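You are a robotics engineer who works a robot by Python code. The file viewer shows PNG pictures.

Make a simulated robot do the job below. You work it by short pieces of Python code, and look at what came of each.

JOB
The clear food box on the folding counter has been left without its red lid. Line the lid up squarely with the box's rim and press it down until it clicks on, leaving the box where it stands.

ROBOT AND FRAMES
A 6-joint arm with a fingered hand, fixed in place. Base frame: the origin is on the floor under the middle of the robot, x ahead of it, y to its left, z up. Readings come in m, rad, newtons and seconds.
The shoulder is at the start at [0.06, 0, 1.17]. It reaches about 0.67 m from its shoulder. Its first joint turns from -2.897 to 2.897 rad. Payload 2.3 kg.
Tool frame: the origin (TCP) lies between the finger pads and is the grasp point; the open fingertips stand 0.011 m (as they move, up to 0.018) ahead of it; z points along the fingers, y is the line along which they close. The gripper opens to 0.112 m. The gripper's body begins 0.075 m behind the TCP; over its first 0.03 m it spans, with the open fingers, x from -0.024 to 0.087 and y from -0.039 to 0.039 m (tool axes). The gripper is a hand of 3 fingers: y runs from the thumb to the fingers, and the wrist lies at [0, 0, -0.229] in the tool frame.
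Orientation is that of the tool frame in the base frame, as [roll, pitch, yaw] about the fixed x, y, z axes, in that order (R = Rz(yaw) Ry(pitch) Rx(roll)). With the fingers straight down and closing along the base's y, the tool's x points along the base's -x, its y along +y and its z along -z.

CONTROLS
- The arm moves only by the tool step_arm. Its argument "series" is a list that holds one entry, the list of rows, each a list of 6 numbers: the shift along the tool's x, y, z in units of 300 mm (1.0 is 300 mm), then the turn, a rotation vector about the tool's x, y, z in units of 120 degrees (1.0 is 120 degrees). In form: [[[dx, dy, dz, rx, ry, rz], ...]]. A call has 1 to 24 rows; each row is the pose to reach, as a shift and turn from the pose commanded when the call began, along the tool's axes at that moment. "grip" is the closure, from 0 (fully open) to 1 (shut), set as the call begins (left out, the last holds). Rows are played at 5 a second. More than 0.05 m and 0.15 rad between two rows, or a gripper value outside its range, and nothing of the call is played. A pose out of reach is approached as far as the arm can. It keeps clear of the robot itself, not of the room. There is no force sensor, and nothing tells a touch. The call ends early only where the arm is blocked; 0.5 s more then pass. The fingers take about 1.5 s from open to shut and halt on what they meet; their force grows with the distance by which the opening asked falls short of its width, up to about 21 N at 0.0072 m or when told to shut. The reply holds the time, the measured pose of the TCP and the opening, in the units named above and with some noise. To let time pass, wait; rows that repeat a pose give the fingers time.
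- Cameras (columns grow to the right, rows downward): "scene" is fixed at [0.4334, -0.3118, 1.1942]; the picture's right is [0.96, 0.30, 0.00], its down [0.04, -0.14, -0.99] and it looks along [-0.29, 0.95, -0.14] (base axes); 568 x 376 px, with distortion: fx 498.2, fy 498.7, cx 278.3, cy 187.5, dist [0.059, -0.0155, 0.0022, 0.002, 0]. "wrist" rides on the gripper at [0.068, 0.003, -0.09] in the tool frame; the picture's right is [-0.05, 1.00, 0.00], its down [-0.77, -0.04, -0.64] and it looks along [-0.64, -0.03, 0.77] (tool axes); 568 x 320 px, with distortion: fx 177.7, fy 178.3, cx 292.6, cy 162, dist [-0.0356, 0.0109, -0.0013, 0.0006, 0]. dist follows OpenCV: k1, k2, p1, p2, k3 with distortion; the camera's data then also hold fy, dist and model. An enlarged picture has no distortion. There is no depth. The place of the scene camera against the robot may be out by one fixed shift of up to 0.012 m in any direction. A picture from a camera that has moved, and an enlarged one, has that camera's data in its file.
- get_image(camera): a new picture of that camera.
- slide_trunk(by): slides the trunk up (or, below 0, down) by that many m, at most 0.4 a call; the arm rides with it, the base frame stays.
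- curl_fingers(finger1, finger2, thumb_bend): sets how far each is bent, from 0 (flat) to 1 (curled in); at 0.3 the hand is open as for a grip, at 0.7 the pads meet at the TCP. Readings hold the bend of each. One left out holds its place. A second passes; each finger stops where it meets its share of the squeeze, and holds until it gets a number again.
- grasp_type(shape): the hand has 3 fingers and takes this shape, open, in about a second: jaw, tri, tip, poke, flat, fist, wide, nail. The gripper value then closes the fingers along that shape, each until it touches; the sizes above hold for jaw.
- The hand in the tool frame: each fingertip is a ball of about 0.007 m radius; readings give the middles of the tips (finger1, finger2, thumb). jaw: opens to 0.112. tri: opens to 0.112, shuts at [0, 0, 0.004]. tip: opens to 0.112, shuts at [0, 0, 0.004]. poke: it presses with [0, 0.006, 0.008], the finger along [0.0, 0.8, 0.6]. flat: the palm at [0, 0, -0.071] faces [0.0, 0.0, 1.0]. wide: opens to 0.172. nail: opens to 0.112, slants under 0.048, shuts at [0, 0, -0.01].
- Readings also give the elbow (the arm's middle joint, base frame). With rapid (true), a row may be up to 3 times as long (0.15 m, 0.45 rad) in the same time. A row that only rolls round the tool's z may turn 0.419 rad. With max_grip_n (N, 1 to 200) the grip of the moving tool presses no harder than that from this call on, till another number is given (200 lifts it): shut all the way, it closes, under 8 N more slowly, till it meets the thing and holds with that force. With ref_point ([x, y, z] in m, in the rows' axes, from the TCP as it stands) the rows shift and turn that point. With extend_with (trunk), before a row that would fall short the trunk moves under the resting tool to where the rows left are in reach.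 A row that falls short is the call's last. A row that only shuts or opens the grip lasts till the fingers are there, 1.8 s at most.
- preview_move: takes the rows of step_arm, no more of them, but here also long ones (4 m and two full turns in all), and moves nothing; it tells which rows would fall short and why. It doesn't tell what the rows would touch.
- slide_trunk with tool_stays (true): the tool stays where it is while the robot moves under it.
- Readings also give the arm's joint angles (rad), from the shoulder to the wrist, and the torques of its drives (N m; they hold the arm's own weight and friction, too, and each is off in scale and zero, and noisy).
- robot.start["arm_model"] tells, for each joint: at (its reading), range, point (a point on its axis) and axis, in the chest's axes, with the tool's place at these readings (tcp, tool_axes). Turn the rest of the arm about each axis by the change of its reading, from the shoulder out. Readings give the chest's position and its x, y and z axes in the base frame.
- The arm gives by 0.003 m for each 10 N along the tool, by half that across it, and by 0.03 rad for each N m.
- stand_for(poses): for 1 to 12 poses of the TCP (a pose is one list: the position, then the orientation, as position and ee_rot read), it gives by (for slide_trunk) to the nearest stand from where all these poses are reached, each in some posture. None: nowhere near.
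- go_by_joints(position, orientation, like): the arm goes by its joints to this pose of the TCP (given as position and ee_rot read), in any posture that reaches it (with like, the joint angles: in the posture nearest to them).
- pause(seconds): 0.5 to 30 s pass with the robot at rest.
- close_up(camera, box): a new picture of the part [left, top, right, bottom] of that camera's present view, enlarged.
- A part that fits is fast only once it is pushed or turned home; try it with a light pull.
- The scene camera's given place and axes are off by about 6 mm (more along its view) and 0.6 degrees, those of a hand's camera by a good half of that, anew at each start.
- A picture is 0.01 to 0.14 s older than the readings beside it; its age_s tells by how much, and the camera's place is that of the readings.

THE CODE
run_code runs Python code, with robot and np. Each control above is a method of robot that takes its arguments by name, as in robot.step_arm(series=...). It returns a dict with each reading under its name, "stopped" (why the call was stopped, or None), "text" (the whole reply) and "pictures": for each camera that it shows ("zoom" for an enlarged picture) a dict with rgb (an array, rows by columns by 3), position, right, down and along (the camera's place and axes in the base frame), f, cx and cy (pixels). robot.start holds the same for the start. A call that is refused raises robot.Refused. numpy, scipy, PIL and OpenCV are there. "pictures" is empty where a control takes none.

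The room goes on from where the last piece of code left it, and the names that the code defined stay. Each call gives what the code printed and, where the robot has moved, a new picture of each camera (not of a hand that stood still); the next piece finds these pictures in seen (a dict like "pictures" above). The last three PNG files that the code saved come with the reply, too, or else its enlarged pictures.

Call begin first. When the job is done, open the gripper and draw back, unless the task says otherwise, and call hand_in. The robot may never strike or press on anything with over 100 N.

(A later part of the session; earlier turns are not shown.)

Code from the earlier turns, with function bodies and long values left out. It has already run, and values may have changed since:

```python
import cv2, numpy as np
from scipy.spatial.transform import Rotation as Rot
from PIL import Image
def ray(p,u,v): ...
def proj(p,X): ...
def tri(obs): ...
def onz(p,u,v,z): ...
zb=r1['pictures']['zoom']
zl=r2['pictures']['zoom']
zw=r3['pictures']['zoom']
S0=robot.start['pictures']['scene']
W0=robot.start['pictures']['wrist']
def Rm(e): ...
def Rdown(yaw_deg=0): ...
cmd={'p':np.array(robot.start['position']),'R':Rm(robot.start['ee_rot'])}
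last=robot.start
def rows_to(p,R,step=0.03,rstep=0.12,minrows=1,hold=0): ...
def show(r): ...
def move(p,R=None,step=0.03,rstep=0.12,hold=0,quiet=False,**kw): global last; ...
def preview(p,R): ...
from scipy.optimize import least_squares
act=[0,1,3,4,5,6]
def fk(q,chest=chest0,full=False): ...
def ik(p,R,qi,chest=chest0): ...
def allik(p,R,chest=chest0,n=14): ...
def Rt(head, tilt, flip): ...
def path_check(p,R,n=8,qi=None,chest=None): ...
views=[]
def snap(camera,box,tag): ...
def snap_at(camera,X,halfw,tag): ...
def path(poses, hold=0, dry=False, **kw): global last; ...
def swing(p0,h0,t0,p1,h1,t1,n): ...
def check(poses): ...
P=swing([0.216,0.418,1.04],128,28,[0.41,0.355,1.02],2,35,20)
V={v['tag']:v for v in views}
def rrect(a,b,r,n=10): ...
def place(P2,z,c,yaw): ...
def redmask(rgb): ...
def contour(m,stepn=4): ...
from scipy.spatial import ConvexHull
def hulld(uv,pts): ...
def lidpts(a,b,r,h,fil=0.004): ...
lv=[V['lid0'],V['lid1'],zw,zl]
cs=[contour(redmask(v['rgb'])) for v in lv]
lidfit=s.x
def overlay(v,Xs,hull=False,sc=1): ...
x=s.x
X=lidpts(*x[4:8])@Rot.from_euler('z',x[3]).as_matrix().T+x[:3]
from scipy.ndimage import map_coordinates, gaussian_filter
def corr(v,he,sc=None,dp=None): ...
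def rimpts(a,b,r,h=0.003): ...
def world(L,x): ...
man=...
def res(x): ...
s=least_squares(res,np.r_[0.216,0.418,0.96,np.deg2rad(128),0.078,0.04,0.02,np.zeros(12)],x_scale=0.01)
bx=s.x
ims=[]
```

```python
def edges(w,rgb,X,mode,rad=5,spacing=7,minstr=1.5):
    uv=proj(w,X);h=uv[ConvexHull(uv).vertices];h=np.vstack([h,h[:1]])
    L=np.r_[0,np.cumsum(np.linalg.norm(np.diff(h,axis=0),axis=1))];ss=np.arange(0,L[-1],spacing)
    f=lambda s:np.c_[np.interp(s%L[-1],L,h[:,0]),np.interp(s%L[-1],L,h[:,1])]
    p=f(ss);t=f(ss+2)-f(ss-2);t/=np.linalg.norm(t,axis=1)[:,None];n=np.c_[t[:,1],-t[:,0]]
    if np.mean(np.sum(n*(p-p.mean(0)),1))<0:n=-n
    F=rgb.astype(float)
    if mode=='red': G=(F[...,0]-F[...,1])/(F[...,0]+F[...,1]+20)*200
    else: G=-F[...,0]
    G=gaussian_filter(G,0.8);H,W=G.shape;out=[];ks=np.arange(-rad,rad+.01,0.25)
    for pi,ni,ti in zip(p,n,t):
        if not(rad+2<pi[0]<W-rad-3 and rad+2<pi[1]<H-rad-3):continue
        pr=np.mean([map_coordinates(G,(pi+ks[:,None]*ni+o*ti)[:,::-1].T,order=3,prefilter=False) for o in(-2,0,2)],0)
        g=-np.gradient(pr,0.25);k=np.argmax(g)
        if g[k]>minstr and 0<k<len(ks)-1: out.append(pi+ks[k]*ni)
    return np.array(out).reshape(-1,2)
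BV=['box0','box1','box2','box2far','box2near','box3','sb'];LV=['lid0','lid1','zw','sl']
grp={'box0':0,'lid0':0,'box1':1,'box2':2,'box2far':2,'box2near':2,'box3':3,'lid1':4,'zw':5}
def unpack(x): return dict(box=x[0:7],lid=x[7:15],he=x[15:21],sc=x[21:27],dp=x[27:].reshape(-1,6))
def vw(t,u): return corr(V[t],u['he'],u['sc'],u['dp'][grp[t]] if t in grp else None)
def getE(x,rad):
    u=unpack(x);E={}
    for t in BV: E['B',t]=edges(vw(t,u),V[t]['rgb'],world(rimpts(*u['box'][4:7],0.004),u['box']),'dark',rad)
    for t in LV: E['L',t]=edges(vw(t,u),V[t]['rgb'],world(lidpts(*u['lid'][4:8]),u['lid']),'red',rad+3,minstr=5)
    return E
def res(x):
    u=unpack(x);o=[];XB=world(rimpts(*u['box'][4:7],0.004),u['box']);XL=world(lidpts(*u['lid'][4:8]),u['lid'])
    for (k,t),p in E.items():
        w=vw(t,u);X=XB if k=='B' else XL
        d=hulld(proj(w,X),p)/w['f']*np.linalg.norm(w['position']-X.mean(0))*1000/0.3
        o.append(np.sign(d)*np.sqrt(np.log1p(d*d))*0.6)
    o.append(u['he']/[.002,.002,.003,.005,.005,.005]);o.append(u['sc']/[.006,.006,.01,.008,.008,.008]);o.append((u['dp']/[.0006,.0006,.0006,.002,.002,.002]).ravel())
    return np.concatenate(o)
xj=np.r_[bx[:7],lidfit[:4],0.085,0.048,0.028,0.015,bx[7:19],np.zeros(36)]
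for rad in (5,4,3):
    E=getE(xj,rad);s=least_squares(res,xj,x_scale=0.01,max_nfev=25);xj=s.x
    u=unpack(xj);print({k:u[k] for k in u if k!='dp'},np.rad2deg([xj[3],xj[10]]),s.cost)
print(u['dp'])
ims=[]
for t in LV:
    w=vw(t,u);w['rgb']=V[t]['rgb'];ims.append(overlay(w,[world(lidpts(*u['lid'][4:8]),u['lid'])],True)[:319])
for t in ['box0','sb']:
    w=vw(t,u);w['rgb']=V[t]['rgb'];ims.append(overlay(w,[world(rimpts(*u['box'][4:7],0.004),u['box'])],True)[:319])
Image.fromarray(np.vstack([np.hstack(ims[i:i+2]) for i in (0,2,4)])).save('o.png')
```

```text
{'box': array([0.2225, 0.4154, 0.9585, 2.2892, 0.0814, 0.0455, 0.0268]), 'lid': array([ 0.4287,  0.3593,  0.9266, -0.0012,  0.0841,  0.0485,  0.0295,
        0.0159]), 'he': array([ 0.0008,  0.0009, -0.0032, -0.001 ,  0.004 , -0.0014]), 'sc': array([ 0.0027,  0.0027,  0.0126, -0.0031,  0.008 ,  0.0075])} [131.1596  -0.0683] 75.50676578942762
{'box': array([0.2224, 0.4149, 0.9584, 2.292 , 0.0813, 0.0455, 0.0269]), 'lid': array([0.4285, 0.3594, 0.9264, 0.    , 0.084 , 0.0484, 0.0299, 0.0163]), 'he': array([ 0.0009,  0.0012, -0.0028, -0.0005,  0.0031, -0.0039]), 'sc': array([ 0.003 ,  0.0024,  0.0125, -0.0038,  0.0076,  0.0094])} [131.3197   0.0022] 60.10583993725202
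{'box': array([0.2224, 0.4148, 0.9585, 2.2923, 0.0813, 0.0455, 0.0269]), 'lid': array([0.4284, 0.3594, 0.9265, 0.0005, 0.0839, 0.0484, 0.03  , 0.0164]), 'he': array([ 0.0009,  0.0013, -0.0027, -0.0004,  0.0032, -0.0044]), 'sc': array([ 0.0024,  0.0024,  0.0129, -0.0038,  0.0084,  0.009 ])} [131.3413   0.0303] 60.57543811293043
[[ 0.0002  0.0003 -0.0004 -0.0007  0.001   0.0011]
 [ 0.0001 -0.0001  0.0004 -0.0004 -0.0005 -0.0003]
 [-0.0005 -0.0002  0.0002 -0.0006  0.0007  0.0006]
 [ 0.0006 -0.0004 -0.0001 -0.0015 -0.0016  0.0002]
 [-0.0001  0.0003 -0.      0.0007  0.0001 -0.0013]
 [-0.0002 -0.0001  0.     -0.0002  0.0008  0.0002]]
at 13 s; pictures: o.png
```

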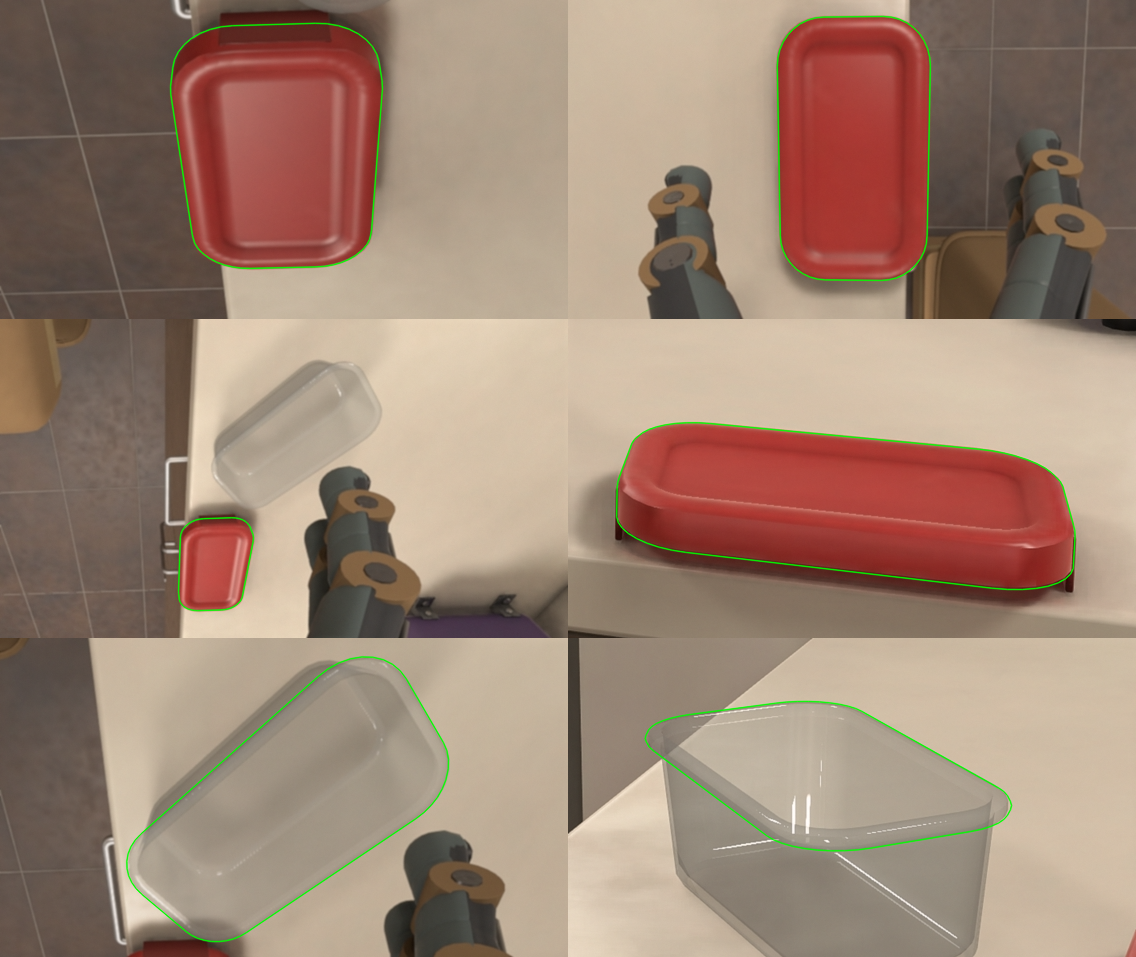

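```python
print('corner',tri([(vw('box1',u),117,159),(vw('box2',u),116,157),(corr(S0|{'cam':'scene'},u['he'],u['sc']),188,313),(corr(W0,u['he']),319,38)]))
print('edge',[onz(vw('lid1',u),a,b,0.903) for a,b in [(341,5),(338,300)]])
print('tab ends',[ (lambda o,d: o+d*(0.3594-0.022-o[1])/d[1])(*ray(vw('sl',u),a,b)) for a,b in [(50,221),(502,273),(50,172),(505,218)]])
for x in (0.408,0.418,0.428):
    for t in (26,28,30,32,34):
        qs=[ik(np.array([x,0.3594,z]),Rt(0,t,True),np.array(last['joint angles'])) for z in (0.916,0.98)]
        print(x,t,[(round(q[3],2),round(e,4)) for q,e in qs])
for g in (0.13,0.0):
    r=robot.step_arm(series=[[[0,0,0,0,0,0]]*3],grip=g);print(g,r['opening'],r['fingertips'],r['bend'])
```

```text
corner (array([0.0968, 0.3242, 0.9015]), [0.001, 0.0015, 0.0089, 0.0082])
edge [array([0.5286, 0.3223, 0.903 ]), array([0.3232, 0.3214, 0.903 ])]
tab ends [array([0.3456, 0.3374, 0.8997]), array([0.5116, 0.3374, 0.9   ]), array([0.3453, 0.3374, 0.9201]), array([0.5116, 0.3374, 0.9213])]
0.408 26 [(np.float64(0.58), np.float64(0.0)), (np.float64(0.64), np.float64(0.0))]
0.408 28 [(np.float64(0.67), np.float64(0.0)), (np.float64(0.73), np.float64(0.0))]
0.408 30 [(np.float64(0.74), np.float64(0.0)), (np.float64(0.8), np.float64(0.0))]
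0.408 32 [(np.float64(0.8), np.float64(0.0)), (np.float64(0.86), np.float64(0.0))]
0.408 34 [(np.float64(0.85), np.float64(0.0)), (np.float64(0.92), np.float64(0.0))]
0.418 26 [(np.float64(0.27), np.float64(0.0003)), (np.float64(0.45), np.float64(0.0))]
0.418 28 [(np.float64(0.51), np.float64(0.0)), (np.float64(0.6), np.float64(0.0))]
0.418 30 [(np.float64(0.62), np.float64(0.0)), (np.float64(0.7), np.float64(0.0))]
0.418 32 [(np.float64(0.69), np.float64(0.0)), (np.float64(0.77), np.float64(0.0))]
0.418 34 [(np.float64(0.75), np.float64(0.0)), (np.float64(0.84), np.float64(0.0))]
0.428 26 [(np.float64(0.27), np.float64(0.0043)), (np.float64(0.27), np.float64(0.0028))]
0.428 28 [(np.float64(0.27), np.float64(0.0017)), (np.float64(0.33), np.float64(0.0))]
0.428 30 [(np.float64(0.41), np.float64(0.0)), (np.float64(0.55), np.float64(0.0))]
0.428 32 [(np.float64(0.55), np.float64(0.0)), (np.float64(0.66), np.float64(0.0))]
0.428 34 [(np.float64(0.64), np.float64(0.0)), (np.float64(0.74), np.float64(0.0))]
0.13 0.0953 [[0.0098, 0.0542, 0.0052], [-0.0102, 0.0542, 0.0049], [0.0001, -0.0553, 0.0046]] [0.36, 0.36, 0.36]
0.0 0.112 [[0.0104, 0.0627, 0.0039], [-0.0099, 0.0637, 0.0041], [-0.0005, -0.0623, 0.0041]] [0.3, 0.3, 0.29]
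at 16 s; pictures: scene, wrist
```

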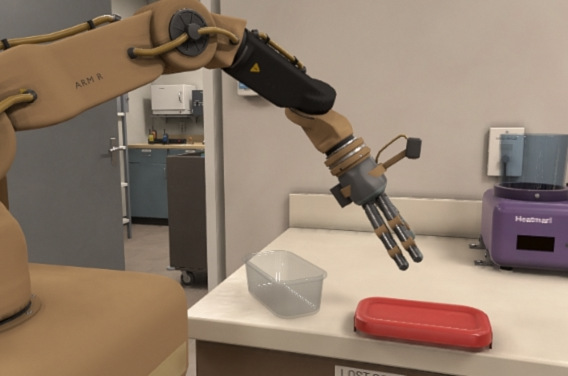

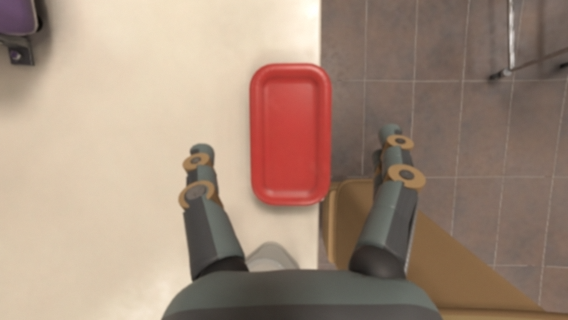

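```python
def meas(n=4):
    global last
    ps=[];Rs=[];tq=[]
    for i in range(n):
        r=robot.pause(seconds=0.5);ps.append(r['position']);Rs.append(Rm(r['ee_rot']));tq.append(r['joint torques']);last=r
    meas.tq=np.mean(tq,0);meas.sd=np.std(ps,0)
    return np.mean(ps,0),Rot.from_matrix(Rs).mean().as_matrix()
r=move([0.414,0.3605,0.95],Rt(0,28,True),step=0.015,hold=2,grip=0.0)
p,R=meas();print(p,meas.sd,np.rad2deg(Rot.from_matrix(R@cmd['R'].T).as_rotvec()))
g=robot.get_image(camera='wrist');print(g.keys())
a=snap_at('wrist',[0.424,0.36,0.92],220,'lid2')
b=snap('scene',[330,240,510,360],'s2')
w=corr(a,u['he']);w['rgb']=a['rgb']
Image.fromarray(np.vstack([overlay(w,[world(lidpts(*u['lid'][4:8]),u['lid'])],True),b['rgb']])).save('o.png')
```

```text
t 17.8 pos [0.4175, 0.3592, 0.9494] rot [3.14, -0.489, 0.008] open 0.112 stopped None
   err [ 0.0035 -0.0013 -0.0006] rot err deg [-0.0805 -0.018   0.4155] q [-0.96, 1.285, 0.0, 0.684, -0.792, 1.098, 2.478] tau [0.25, -7.25, 0.23, -2.43, -0.38, -0.19, -0.04]
[0.4147 0.3596 0.9493] [0. 0. 0.] [-0.0805 -0.018   0.4155]
dict_keys(['stopped', 'text', 'taken', 'pictures'])
at 20 s; pictures: scene, wrist, o.png
```

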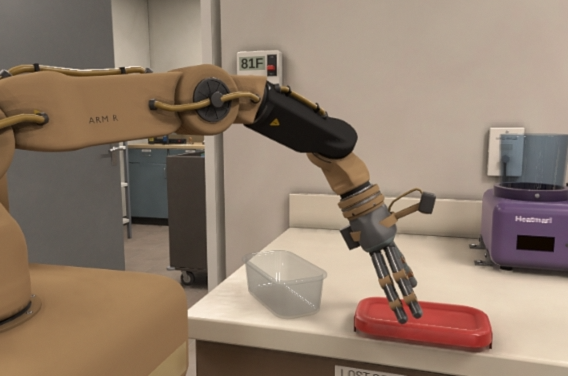

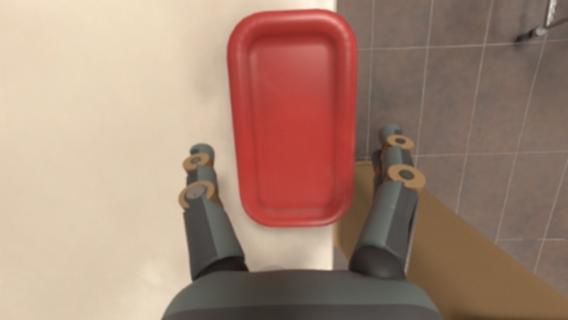

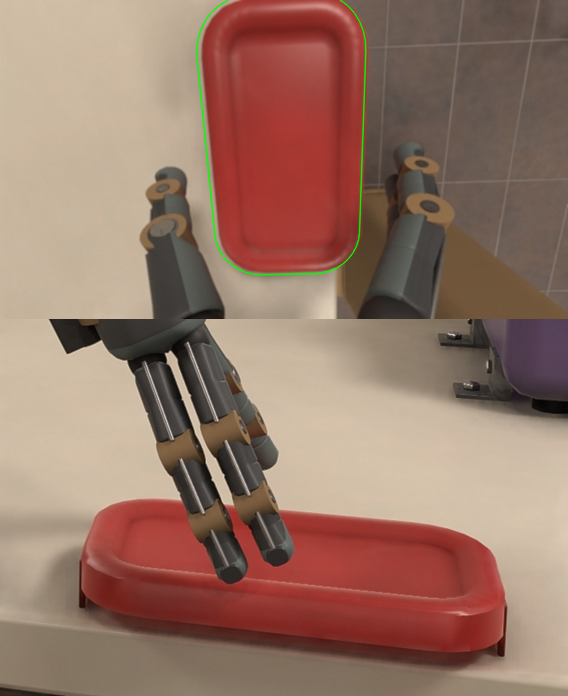

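```python
V['lid2']=a;V['s2']=b;LV.append('lid2');grp['lid2']=6
xj=np.r_[xj,np.zeros(6)]
for rad in (4,3):
    E=getE(xj,rad);s=least_squares(res,xj,x_scale=0.01,max_nfev=25);xj=s.x
    u=unpack(xj);print({k:u[k] for k in u if k!='dp'},np.rad2deg([xj[3],xj[10]]),s.cost)
print(u['dp'])
def drawtips(im,w,tcp,R,tips,sc=1):
    for t in tips:
        X=tcp+R@np.array(t);uv=proj(w,X)[0];rr=0.007*w['f']/((X-w['position'])@w['along'])
        cv2.circle(im,tuple(np.int32(((uv+.5)*sc-.5)*16)),int(rr*16*sc),(0,255,255),1,cv2.LINE_AA,4)
    return im
ims=[]
for t in ('lid2','s2'):
    w=vw(t,u);w['rgb']=V[t]['rgb'];im=overlay(w,[world(lidpts(*u['lid'][4:8]),u['lid'])],True,2)
    ims.append(drawtips(im,w,V[t]['tcp'],V[t]['R'],last['fingertips'],2))
Image.fromarray(np.vstack(ims)).save('o.png')
print(fk(np.array(last['joint angles']),np.array(last['chest position'])),last['position'],last['chest position'])
```

```text
{'box': array([0.2218, 0.4147, 0.9585, 2.2914, 0.0817, 0.0458, 0.027 ]), 'lid': array([0.4288, 0.359 , 0.9263, 0.0002, 0.0844, 0.0486, 0.03  , 0.0164]), 'he': array([ 0.0001,  0.0015, -0.0043, -0.0001,  0.0041, -0.0036]), 'sc': array([ 0.0015,  0.0017,  0.0088, -0.0037,  0.0087,  0.0096])} [131.2884   0.0136] 69.63664082067055
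{'box': array([0.2219, 0.4147, 0.9586, 2.2914, 0.0817, 0.0457, 0.027 ]), 'lid': array([0.4288, 0.359 , 0.9264, 0.    , 0.0843, 0.0486, 0.0301, 0.0165]), 'he': array([ 0.0002,  0.0015, -0.0043, -0.0001,  0.004 , -0.0035]), 'sc': array([ 0.0013,  0.0017,  0.0091, -0.0036,  0.0089,  0.0093])} [131.2892   0.0012] 68.0890258112174
[[-0.0001  0.0003 -0.0002 -0.0006  0.0012  0.001 ]
 [ 0.0001 -0.      0.0002 -0.0002 -0.0003 -0.0003]
 [-0.0006 -0.0001 -0.0003 -0.0004  0.0009  0.0006]
 [ 0.0008 -0.0007 -0.0002 -0.0022 -0.0022  0.0005]
 [ 0.     -0.0003 -0.0006 -0.0009 -0.0002 -0.0012]
 [-0.0002 -0.0002  0.     -0.0007  0.0006 -0.0002]
 [-0.0001  0.0009  0.0012  0.0015  0.0002 -0.0005]]
(array([0.4165, 0.3583, 0.9505]), array([[ 0.8832,  0.0057,  0.4689],
       [ 0.005 , -1.    ,  0.0027],
       [ 0.4689, -0.    , -0.8833]])) [0.4147, 0.3595, 0.9493] [-0.0005, 0.0037, 1.17]
at 20 s; pictures: o.png
```

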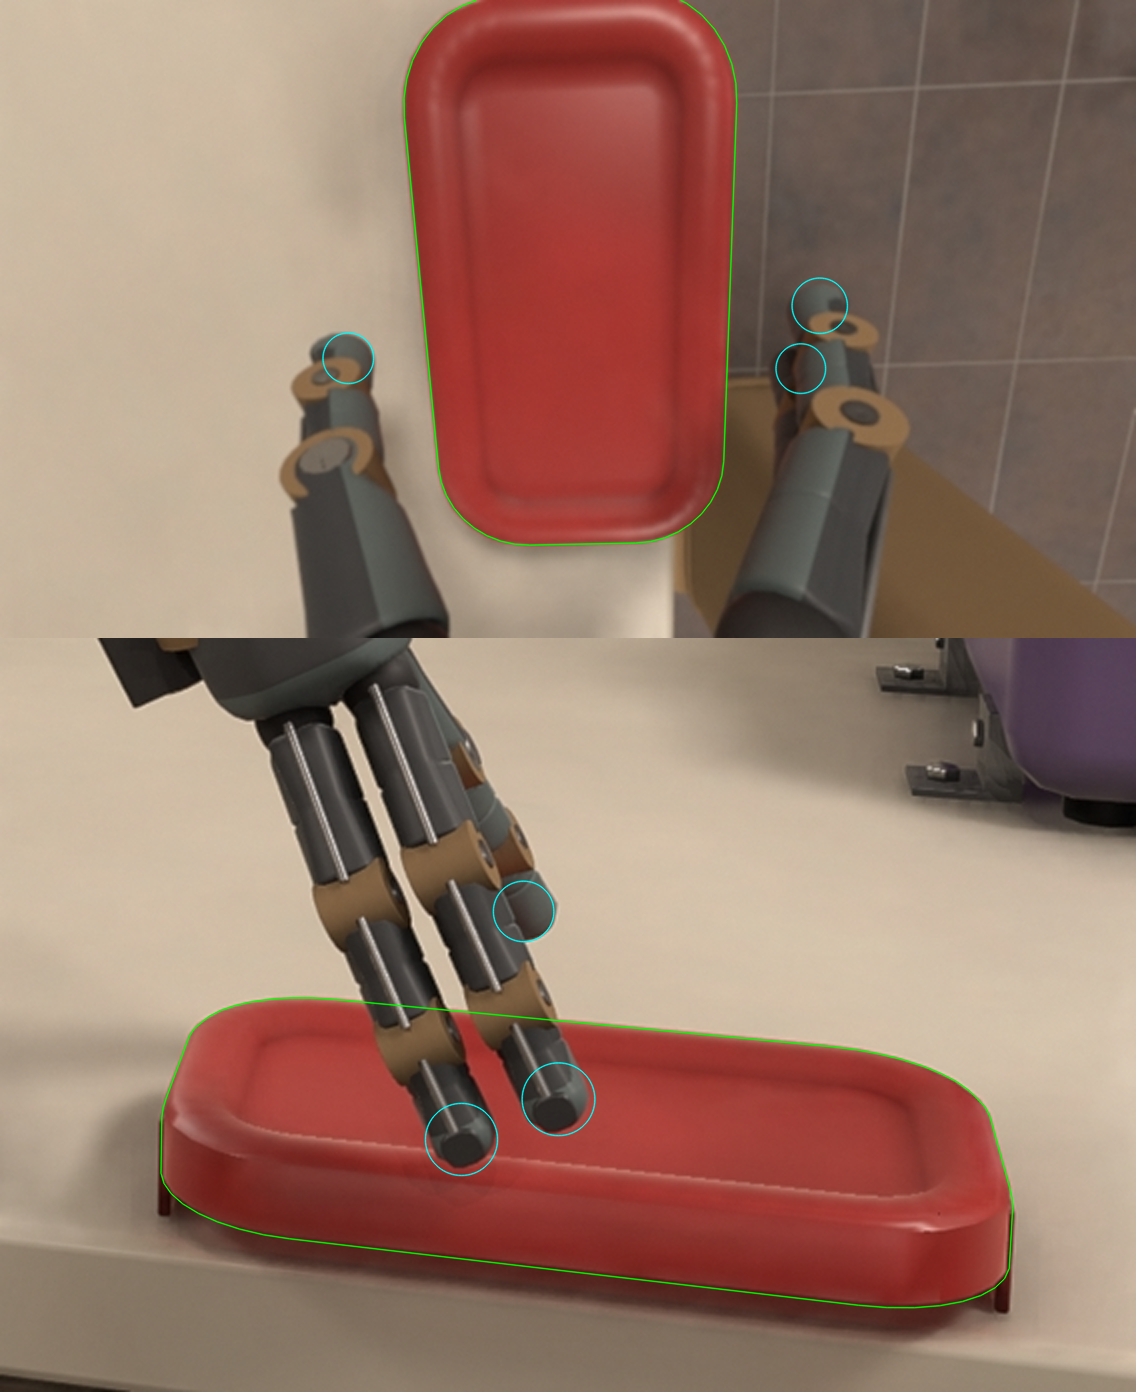

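```python
r=move([0.414,0.360,0.9195],Rt(-0.2,28,True),step=0.008,hold=2)
p,R=meas(1);print(p)
a=snap('wrist',[130,0,450,260],'lid3')
b=snap('scene',[340,260,510,373],'s3')
w=corr(b,u['he'],u['sc']);w['rgb']=b['rgb'];im=overlay(w,[world(lidpts(*u['lid'][4:8]),u['lid'])],True,2)
Image.fromarray(drawtips(im,w,p,R,last['fingertips'],2)).save('o.png')
print([p+R@np.array(t) for t in last['fingertips']])
```

```text
t 21.1 pos [0.4147, 0.3582, 0.9187] rot [3.137, -0.489, -0.003] open 0.112 stopped None
   err [ 0.0007 -0.0018 -0.0008] rot err deg [-0.2324 -0.0169 -0.0955] q [-0.962, 1.384, 0.0, 0.616, -0.798, 1.07, 2.517] tau [0.19, -7.28, 0.32, -2.22, -0.31, -0.2, -0.04]
[0.4147 0.3583 0.9189]
[array([0.4254, 0.2956, 0.9206]), array([0.4076, 0.2946, 0.9109]), array([0.4165, 0.4206, 0.9148])]
at 22 s; pictures: scene, wrist, o.png
```

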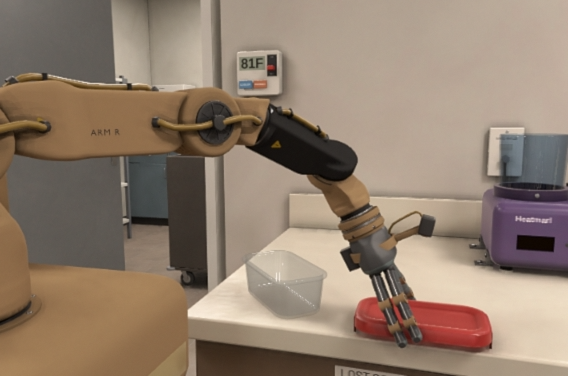

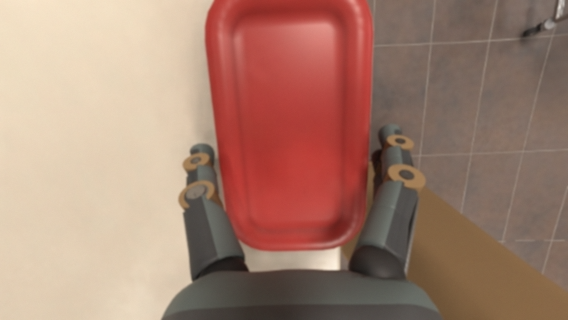

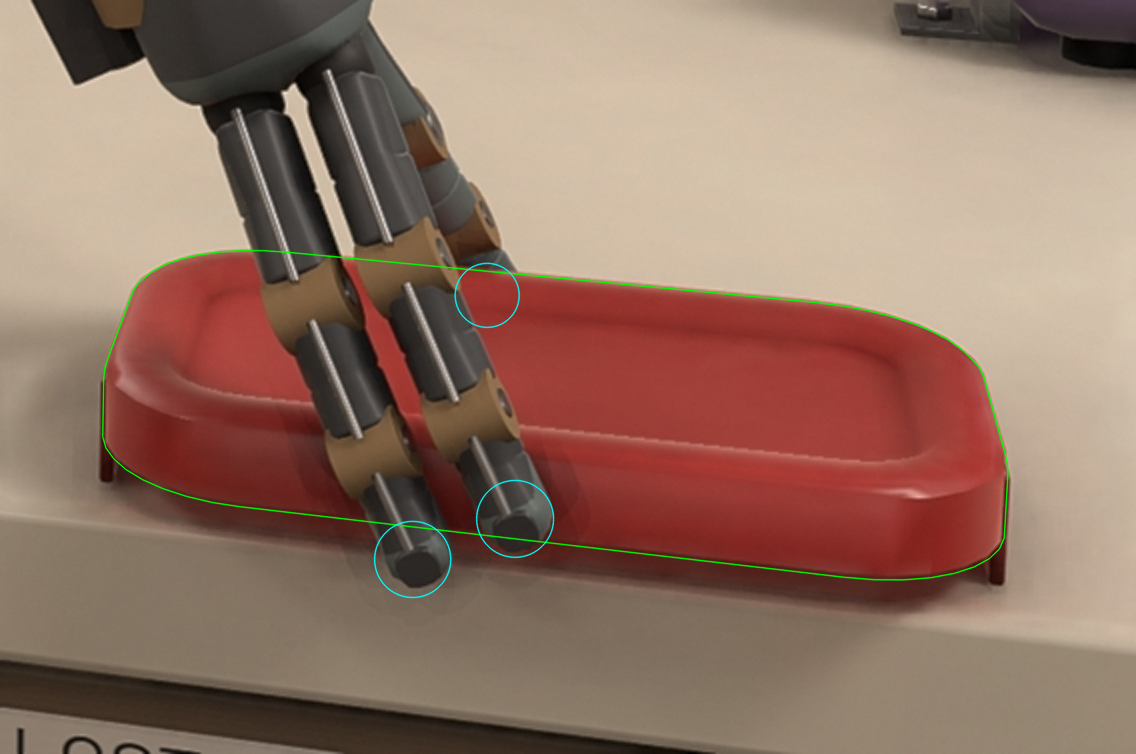

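```python
r=move([0.414,0.3605,0.9203],hold=1)
r=robot.step_arm(series=[[[0,0,0,0,0,0]]*10],grip=0.3,max_grip_n=10);last=r;show(r);print(r['fingertips'],r['bend']);print(r['text'])
b=snap('scene',[340,260,510,373],'s4')
w=corr(b,u['he'],u['sc']);w['rgb']=b['rgb'];im=overlay(w,[world(lidpts(*u['lid'][4:8]),u['lid'])],True,2)
Image.fromarray(drawtips(im,w,np.array(r['position']),Rm(r['ee_rot']),last['fingertips'],2)).save('o.png')
```

```text
t 22.1 pos [0.4147, 0.3583, 0.9189] rot [3.137, -0.489, -0.003] open 0.112 stopped None
   err [ 0.0007 -0.0022 -0.0014] rot err deg [-0.2324 -0.0169 -0.0955] q [-0.962, 1.382, 0.0, 0.616, -0.798, 1.07, 2.517] tau [0.12, -6.98, 0.3, -2.45, -0.32, -0.14, -0.04]
t 24.9 pos [0.4148, 0.3583, 0.9188] rot [3.137, -0.489, -0.003] open 0.0928 stopped None
   err [ 0.0008 -0.0022 -0.0015] rot err deg [-0.2324 -0.0169 -0.0955] q [-0.962, 1.382, 0.0, 0.616, -0.798, 1.07, 2.517] tau [0.22, -7.12, 0.32, -2.48, -0.36, -0.15, -0.04]
[[0.0099, 0.0518, 0.0053], [-0.0103, 0.0525, 0.0038], [-0.0001, -0.0548, 0.0039]] [0.37, 0.37, 0.37]
clock: 24.9
position: [0.4148, 0.3583, 0.9188]
ee_rot: [3.137, -0.489, -0.003]
opening: 0.0928
shape: jaw
bend: [0.37, 0.37, 0.37]
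fingertips: [[0.0099, 0.0518, 0.0053], [-0.0103, 0.0525, 0.0038], [-0.0001, -0.0548, 0.0039]]
joint angles: [-0.962, 1.382, 0.0, 0.616, -0.798, 1.07, 2.517]
joint torques: [0.22, -7.12, 0.32, -2.48, -0.36, -0.15, -0.04]
elbow: [0.1939, 0.1882, 1.1825]
joints allow a turn about the tool's z of: [0.524, -5.411]
trunk travel left (down, up): [-0.525, 0.065]
chest position: [-0.0005, 0.0038, 1.17]
chest axes: [[1.0, 0.0, 0.0004], [0.0, 1.0, -0.0024], [-0.0004, 0.0024, 1.0]]
at 25 s; pictures: scene, wrist, o.png
```

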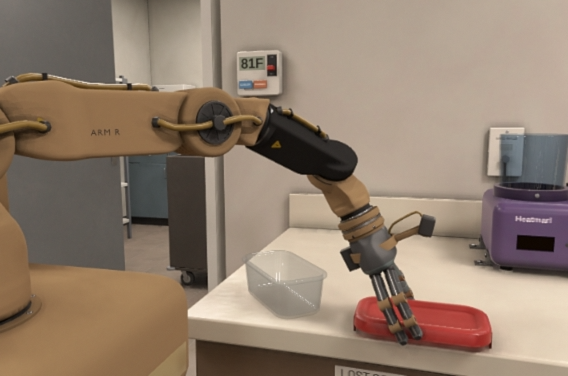

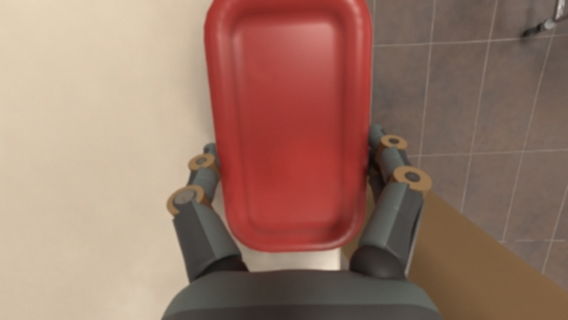

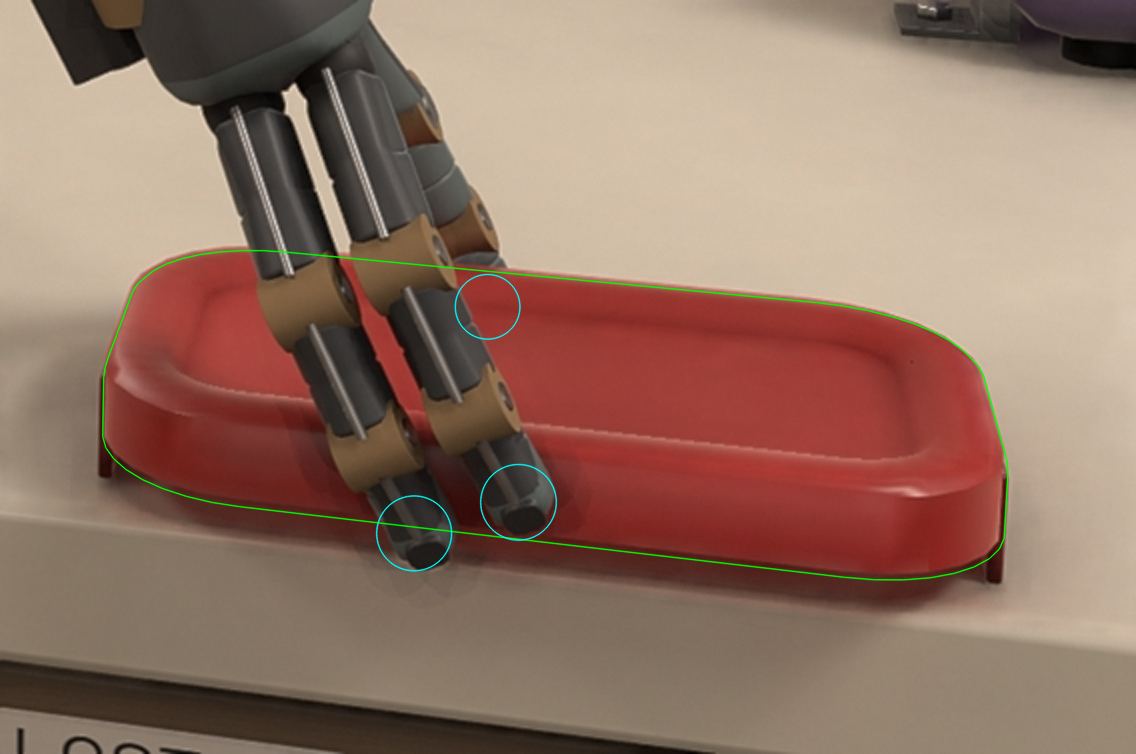

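```python
wg=snap('wrist',[0,0,568,320],'lidg')
r=move([0.414,0.3605,0.95],step=0.006,hold=2)
p,R=meas(1);print(p,last['opening'],last['fingertips'])
a=snap('wrist',[0,0,568,320],'lidup')
b=snap('scene',[340,235,510,348],'s5')
Image.fromarray(np.vstack([wg['rgb'],a['rgb'],b['rgb']])).save('o.png')
```

```text
t 26.4 pos [0.415, 0.3593, 0.9507] rot [3.137, -0.489, -0.003] open 0.0928 stopped None
   err [ 0.001  -0.0012  0.0007] rot err deg [-0.2324 -0.0169 -0.0955] q [-0.963, 1.292, 0.0, 0.661, -0.798, 1.121, 2.475] tau [0.02, -6.8, 0.32, -2.76, -0.45, -0.14, -0.02]
[0.4149 0.3593 0.9506] 0.0928 [[0.0099, 0.0518, 0.0053], [-0.0103, 0.0525, 0.0038], [-0.0001, -0.0548, 0.0039]]
at 27 s; pictures: scene, wrist, o.png
```

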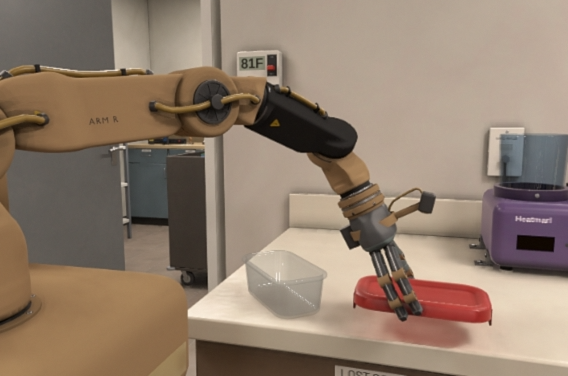

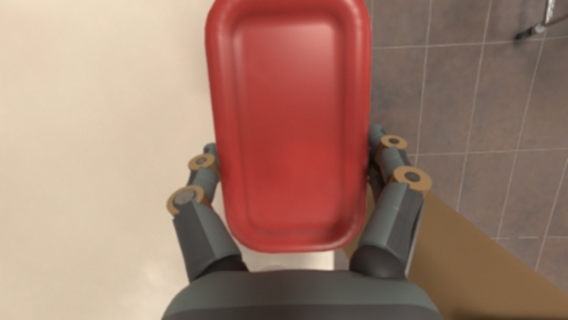

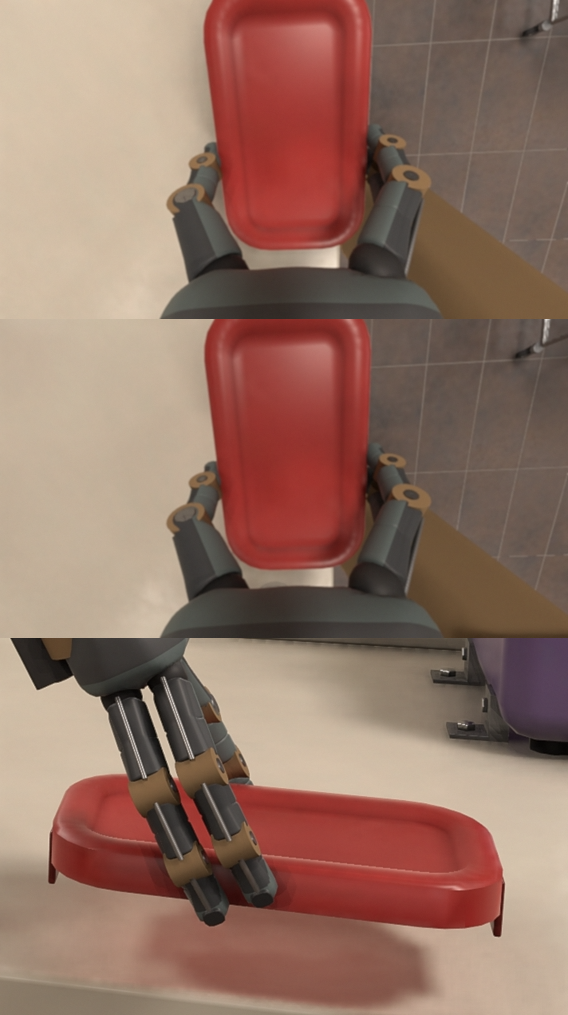

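```python
r=move([0.412,0.3605,1.02],step=0.012,hold=1)
hb=131.3;axb=np.array([np.cos(np.deg2rad(hb)),np.sin(np.deg2rad(hb)),0]);ayb=np.array([-axb[1],axb[0],0])
cb=u['box'][:3].copy()
pt=cb-0.0135*axb;pt[2]=1.02
P=swing(cmd['p'],-0.2,28,pt,hb,28,33)
q=np.array(last['joint angles']);Q=[]
for p_,R_ in P:
    q,e=ik(np.array(p_),R_,q,np.array(last['chest position']));Q.append(np.r_[q[act],e])
print(np.round(np.array(Q)[::3],2))
path(P,dry=True)
```

```text
t 28.5 pos [0.4126, 0.3604, 1.0206] rot [3.138, -0.489, -0.003] open 0.0928 stopped None
   err [ 0.0006 -0.0001  0.0006] rot err deg [-0.1818 -0.017  -0.0686] q [-0.969, 1.15, 0.0, 0.62, -0.817, 1.323, 2.318] tau [0.1, -6.69, 0.29, -2.8, -0.46, -0.14, -0.03]
[[-0.98  1.07  0.79 -0.78  1.19  2.34  0.  ]
 [-0.98  0.92  1.09 -0.68  0.93  2.29  0.  ]
 [-0.97  0.83  1.28 -0.57  0.74  2.13  0.  ]
 [-0.96  0.76  1.4  -0.41  0.6   1.87  0.  ]
 [-0.94  0.72  1.48 -0.18  0.52  1.51  0.  ]
 [-0.92  0.7   1.52  0.07  0.52  1.09  0.  ]
 [-0.91  0.7   1.52  0.25  0.58  0.7   0.  ]
 [-0.89  0.72  1.49  0.34  0.69  0.38  0.  ]
 [-0.89  0.75  1.43  0.35  0.82  0.12  0.  ]
 [-0.9   0.8   1.34  0.32  0.98 -0.09  0.  ]
 [-0.91  0.86  1.21  0.25  1.15 -0.28  0.  ]]
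every row is in reach
fingertips at the last pose, as now bent (base frame): [[0.344, 0.397, 1.02], [0.343, 0.379, 1.012], [0.237, 0.393, 1.016]]
at 29 s; pictures: scene, wrist
```

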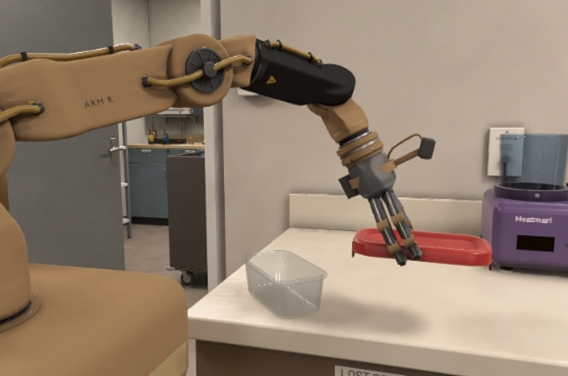

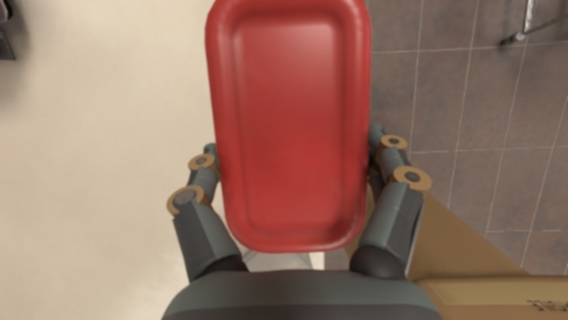

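```python
held=[]
def both(tag,half=75):
    p,R=meas(1)
    c=p+R@np.array([0.012,0,0.007])
    a=snap('wrist',[130,0,450,270],tag+'w');b=snap_at('scene',c,half,tag+'s');V[tag+'w']=a;V[tag+'s']=b;held.append(tag);return a,b
a0,b0=both('h0',85)
r=path(P[:17],hold=2)
a1,b1=both('h1')
r=path(P[17:],hold=2)
a2,b2=both('h2')
Image.fromarray(np.vstack([np.hstack([a0['rgb'],a2['rgb']]),np.hstack([b1['rgb'],b2['rgb']])])).save('o.png')
```

```text
t 32.9 pos [0.3183, 0.3798, 1.0182] rot [3.139, -0.486, 1.177] open 0.0928 stopped None
   err [-0.0003 -0.0034 -0.0018] rot err deg [-0.1927 -0.0622 -0.1749] q [-0.908, 0.691, 0.0, 1.532, 0.152, 0.534, 0.937] tau [0.02, -5.64, 0.27, -2.6, 0.08, -0.19, -0.01]
t 37.2 pos [0.2304, 0.403, 1.0218] rot [3.139, -0.484, 2.293] open 0.0928 stopped None
   err [-0.0004 -0.0016  0.0018] rot err deg [-0.1151 -0.2762  0.0098] q [-0.923, 0.897, 0.0, 1.129, 0.195, 1.265, -0.405] tau [0.71, -6.5, 0.21, -2.24, 0.5, 0.04, -0.09]
at 38 s; pictures: scene, wrist, o.png
```

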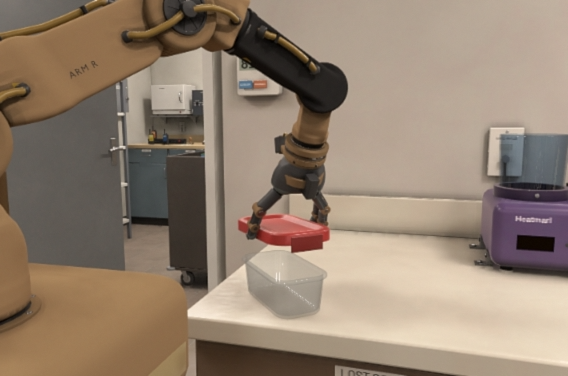

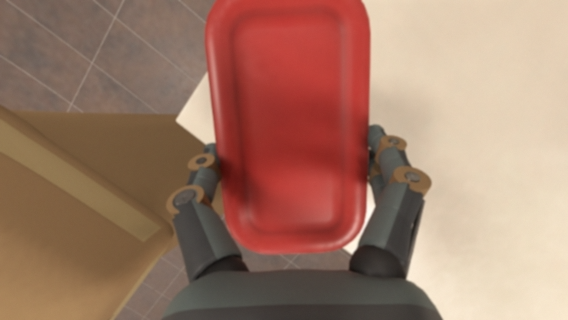

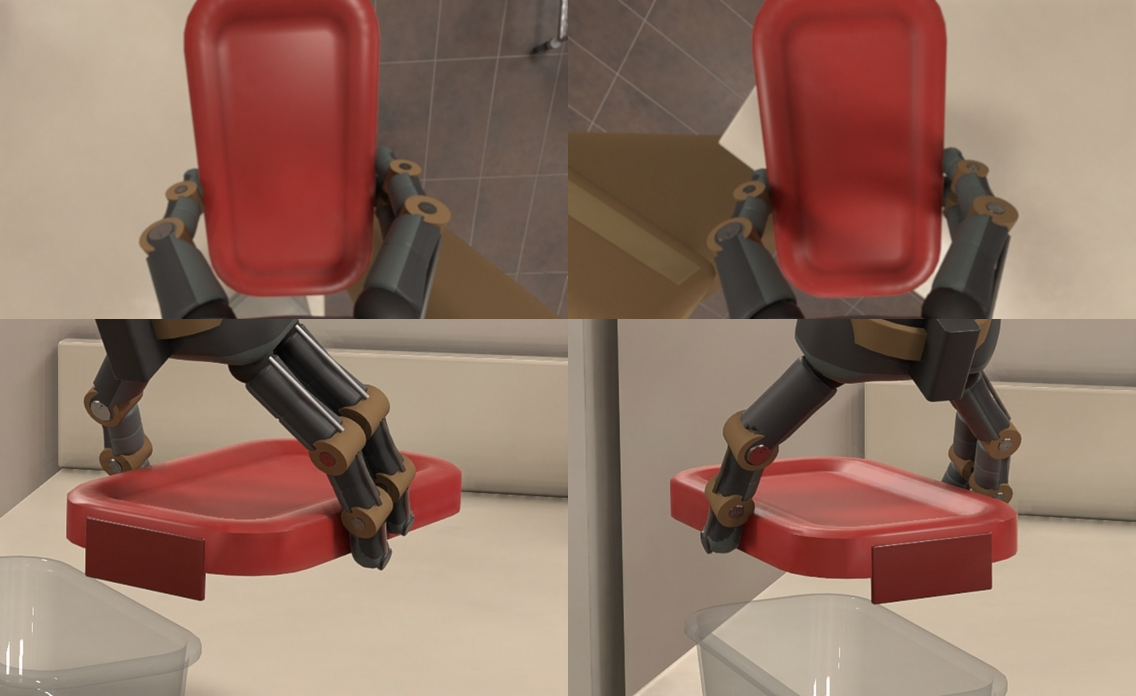

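```python
LP=lidpts(*u['lid'][4:8])
lid_in_tool=(V['lidg']['R'].T@(u['lid'][:3]-V['lidg']['tcp']) if 'lidg' in V else wg['R'].T@(u['lid'][:3]-wg['tcp']), wg['R'].T)
def fitlid(vs,c0,R0,draw=True):
    ws=[corr(v,u['he'],u['sc']) for v in vs]
    x=np.zeros(6)
    pose=lambda x:(c0+x[:3],Rot.from_rotvec(x[3:]).as_matrix()@R0)
    for rad in (12,7,4,3):
        c,R=pose(x);Es=[edges(w,v['rgb'],LP@R.T+c,'red',rad,5,6) for w,v in zip(ws,vs)]
        def f(x):
            c,R=pose(x);X=LP@R.T+c;o=[]
            for w,e in zip(ws,Es):
                d=hulld(proj(w,X),e)/w['f']*np.linalg.norm(w['position']-c)*1000/0.3
                o.append(np.sign(d)*np.sqrt(np.log1p(d*d)))
            return np.concatenate(o)
        s=least_squares(f,x,x_scale=[.001]*3+[.01]*3,max_nfev=40);x=s.x
    c,R=pose(x)
    ims=[]
    for w,v in zip(ws,vs):
        w['rgb']=v['rgb'];ims.append(overlay(w,[LP@R.T+c],True))
    return c,R,np.sqrt(np.mean(s.fun**2)),ims
Rb=Rot.from_euler('z',u['box'][3]).as_matrix()
def report(c,R):
    print('lid centre',c,'rel box (along,across,up) mm',Rb.T@(c-cb)*1000,'rel rot deg (roll,pitch,yaw)',np.rad2deg(Rot.from_matrix(Rb.T@R).as_euler('xyz')))
allims=[]
for t in held:
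    a,b=V[t+'w'],V[t+'s']
    c,R,e,ims=fitlid([a,b],a['tcp']+a['R']@lid_in_tool[0],a['R']@lid_in_tool[1])
    print(t,e,'in tool',a['R'].T@(c-a['tcp']),np.rad2deg(Rot.from_matrix(R).as_euler('xyz')));allims.append(np.hstack([ims[0],ims[1][30:349]]))
print(lid_in_tool[0]);report(c,R)
Image.fromarray(np.vstack(allims)).save('o.png')
```

```text
h0 0.6236648781548333 in tool [ 0.0143 -0.0007  0.0008] [-0.9577  1.096   0.1414]
h1 0.9111084432938127 in tool [ 0.0169 -0.0004  0.0011] [-0.0717  2.1828 67.6016]
h2 0.8517846407623466 in tool [0.0137 0.     0.0032] [  0.3232   2.2824 131.4256]
[ 0.0159 -0.0007 -0.0002]
lid centre [0.2216 0.4132 1.0254] rel box (along,across,up) mm [-0.9232  1.1434 66.7437] rel rot deg (roll,pitch,yaw) [0.3232 2.2824 0.1364]
at 38 s; pictures: o.png
```

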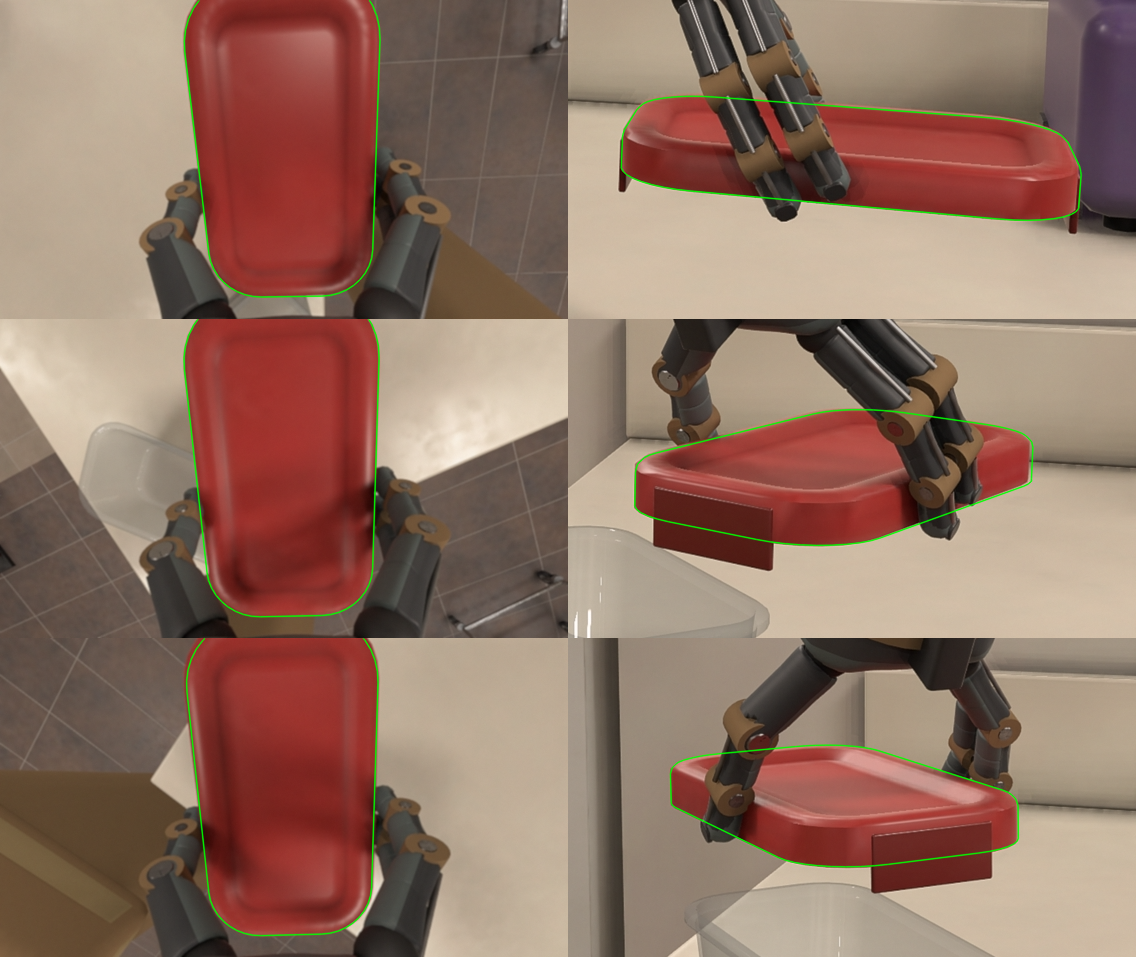

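```python
def correct(c,R,target_c,p_meas,gain_rot=1.0):
    dR=Rot.from_rotvec(gain_rot*Rot.from_matrix(Rb@R.T).as_rotvec()).as_matrix()
    newp=target_c+dR@(p_meas-c)
    return cmd['p']+(newp-p_meas), dR@cmd['R']
pn,Rn=correct(c,R,cb+[0,0,0.033],V['h2w']['tcp'])
print(pn,np.rad2deg(Rot.from_matrix(Rn).as_euler('xyz')))
r=move(pn,Rn,step=0.007,hold=2)
def look(tag,box=[232,205,342,295]):
    global lid_in_tool
    p,R=meas(1)
    a=snap('wrist',[110,0,470,270],tag+'w');b=snap('scene',box,tag+'s');V[tag+'w']=a;V[tag+'s']=b
    c,Rl,e,ims=fitlid([a,b],p+R@lid_in_tool[0],R@lid_in_tool[1])
    lid_in_tool=(R.T@(c-p),R.T@Rl);print('fit',e,'in tool',lid_in_tool[0],'tcp',p,'open',last['opening']);report(c,Rl)
    w=corr(b,u['he'],u['sc']);w['rgb']=b['rgb']
    im=overlay(w,[world(rimpts(*u['box'][4:7],0.004),u['box']),LP@Rl.T+c],True)
    big=cv2.resize(b['rgb'],None,fx=2,fy=2,interpolation=cv2.INTER_CUBIC)
    Image.fromarray(np.vstack([big,np.hstack([ims[0],im[30:349]])])).save('o.png')
    return c,Rl,p
lid_in_tool=(V['h2w']['R'].T@(c-V['h2w']['tcp']),V['h2w']['R'].T@R)
c,R,p=look('h3',[222,215,348,299])
```

```text
[0.2309 0.4061 0.9857] [179.6315 -30.2826 131.3495]
t 39.1 pos [0.2329, 0.4053, 0.9858] rot [3.131, -0.522, 2.3] open 0.0928 stopped None
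   err [ 0.002  -0.0008  0.0001] rot err deg [-0.1431 -0.4026  0.3112] q [-0.908, 0.977, 0.0, 1.162, 0.311, 1.157, -0.483] tau [0.06, -6.86, 0.27, -2.14, 0.4, 0.12, 0.0]
fit 0.6477042063640361 in tool [ 0.015  -0.0005  0.0022] tcp [0.2328 0.4053 0.986 ] open 0.0928
lid centre [0.223  0.4155 0.9916] rel box (along,across,up) mm [-0.1808 -1.4209 32.9688] rel rot deg (roll,pitch,yaw) [0.0062 0.1803 0.553 ]
at 40 s; pictures: scene, wrist, o.png
```

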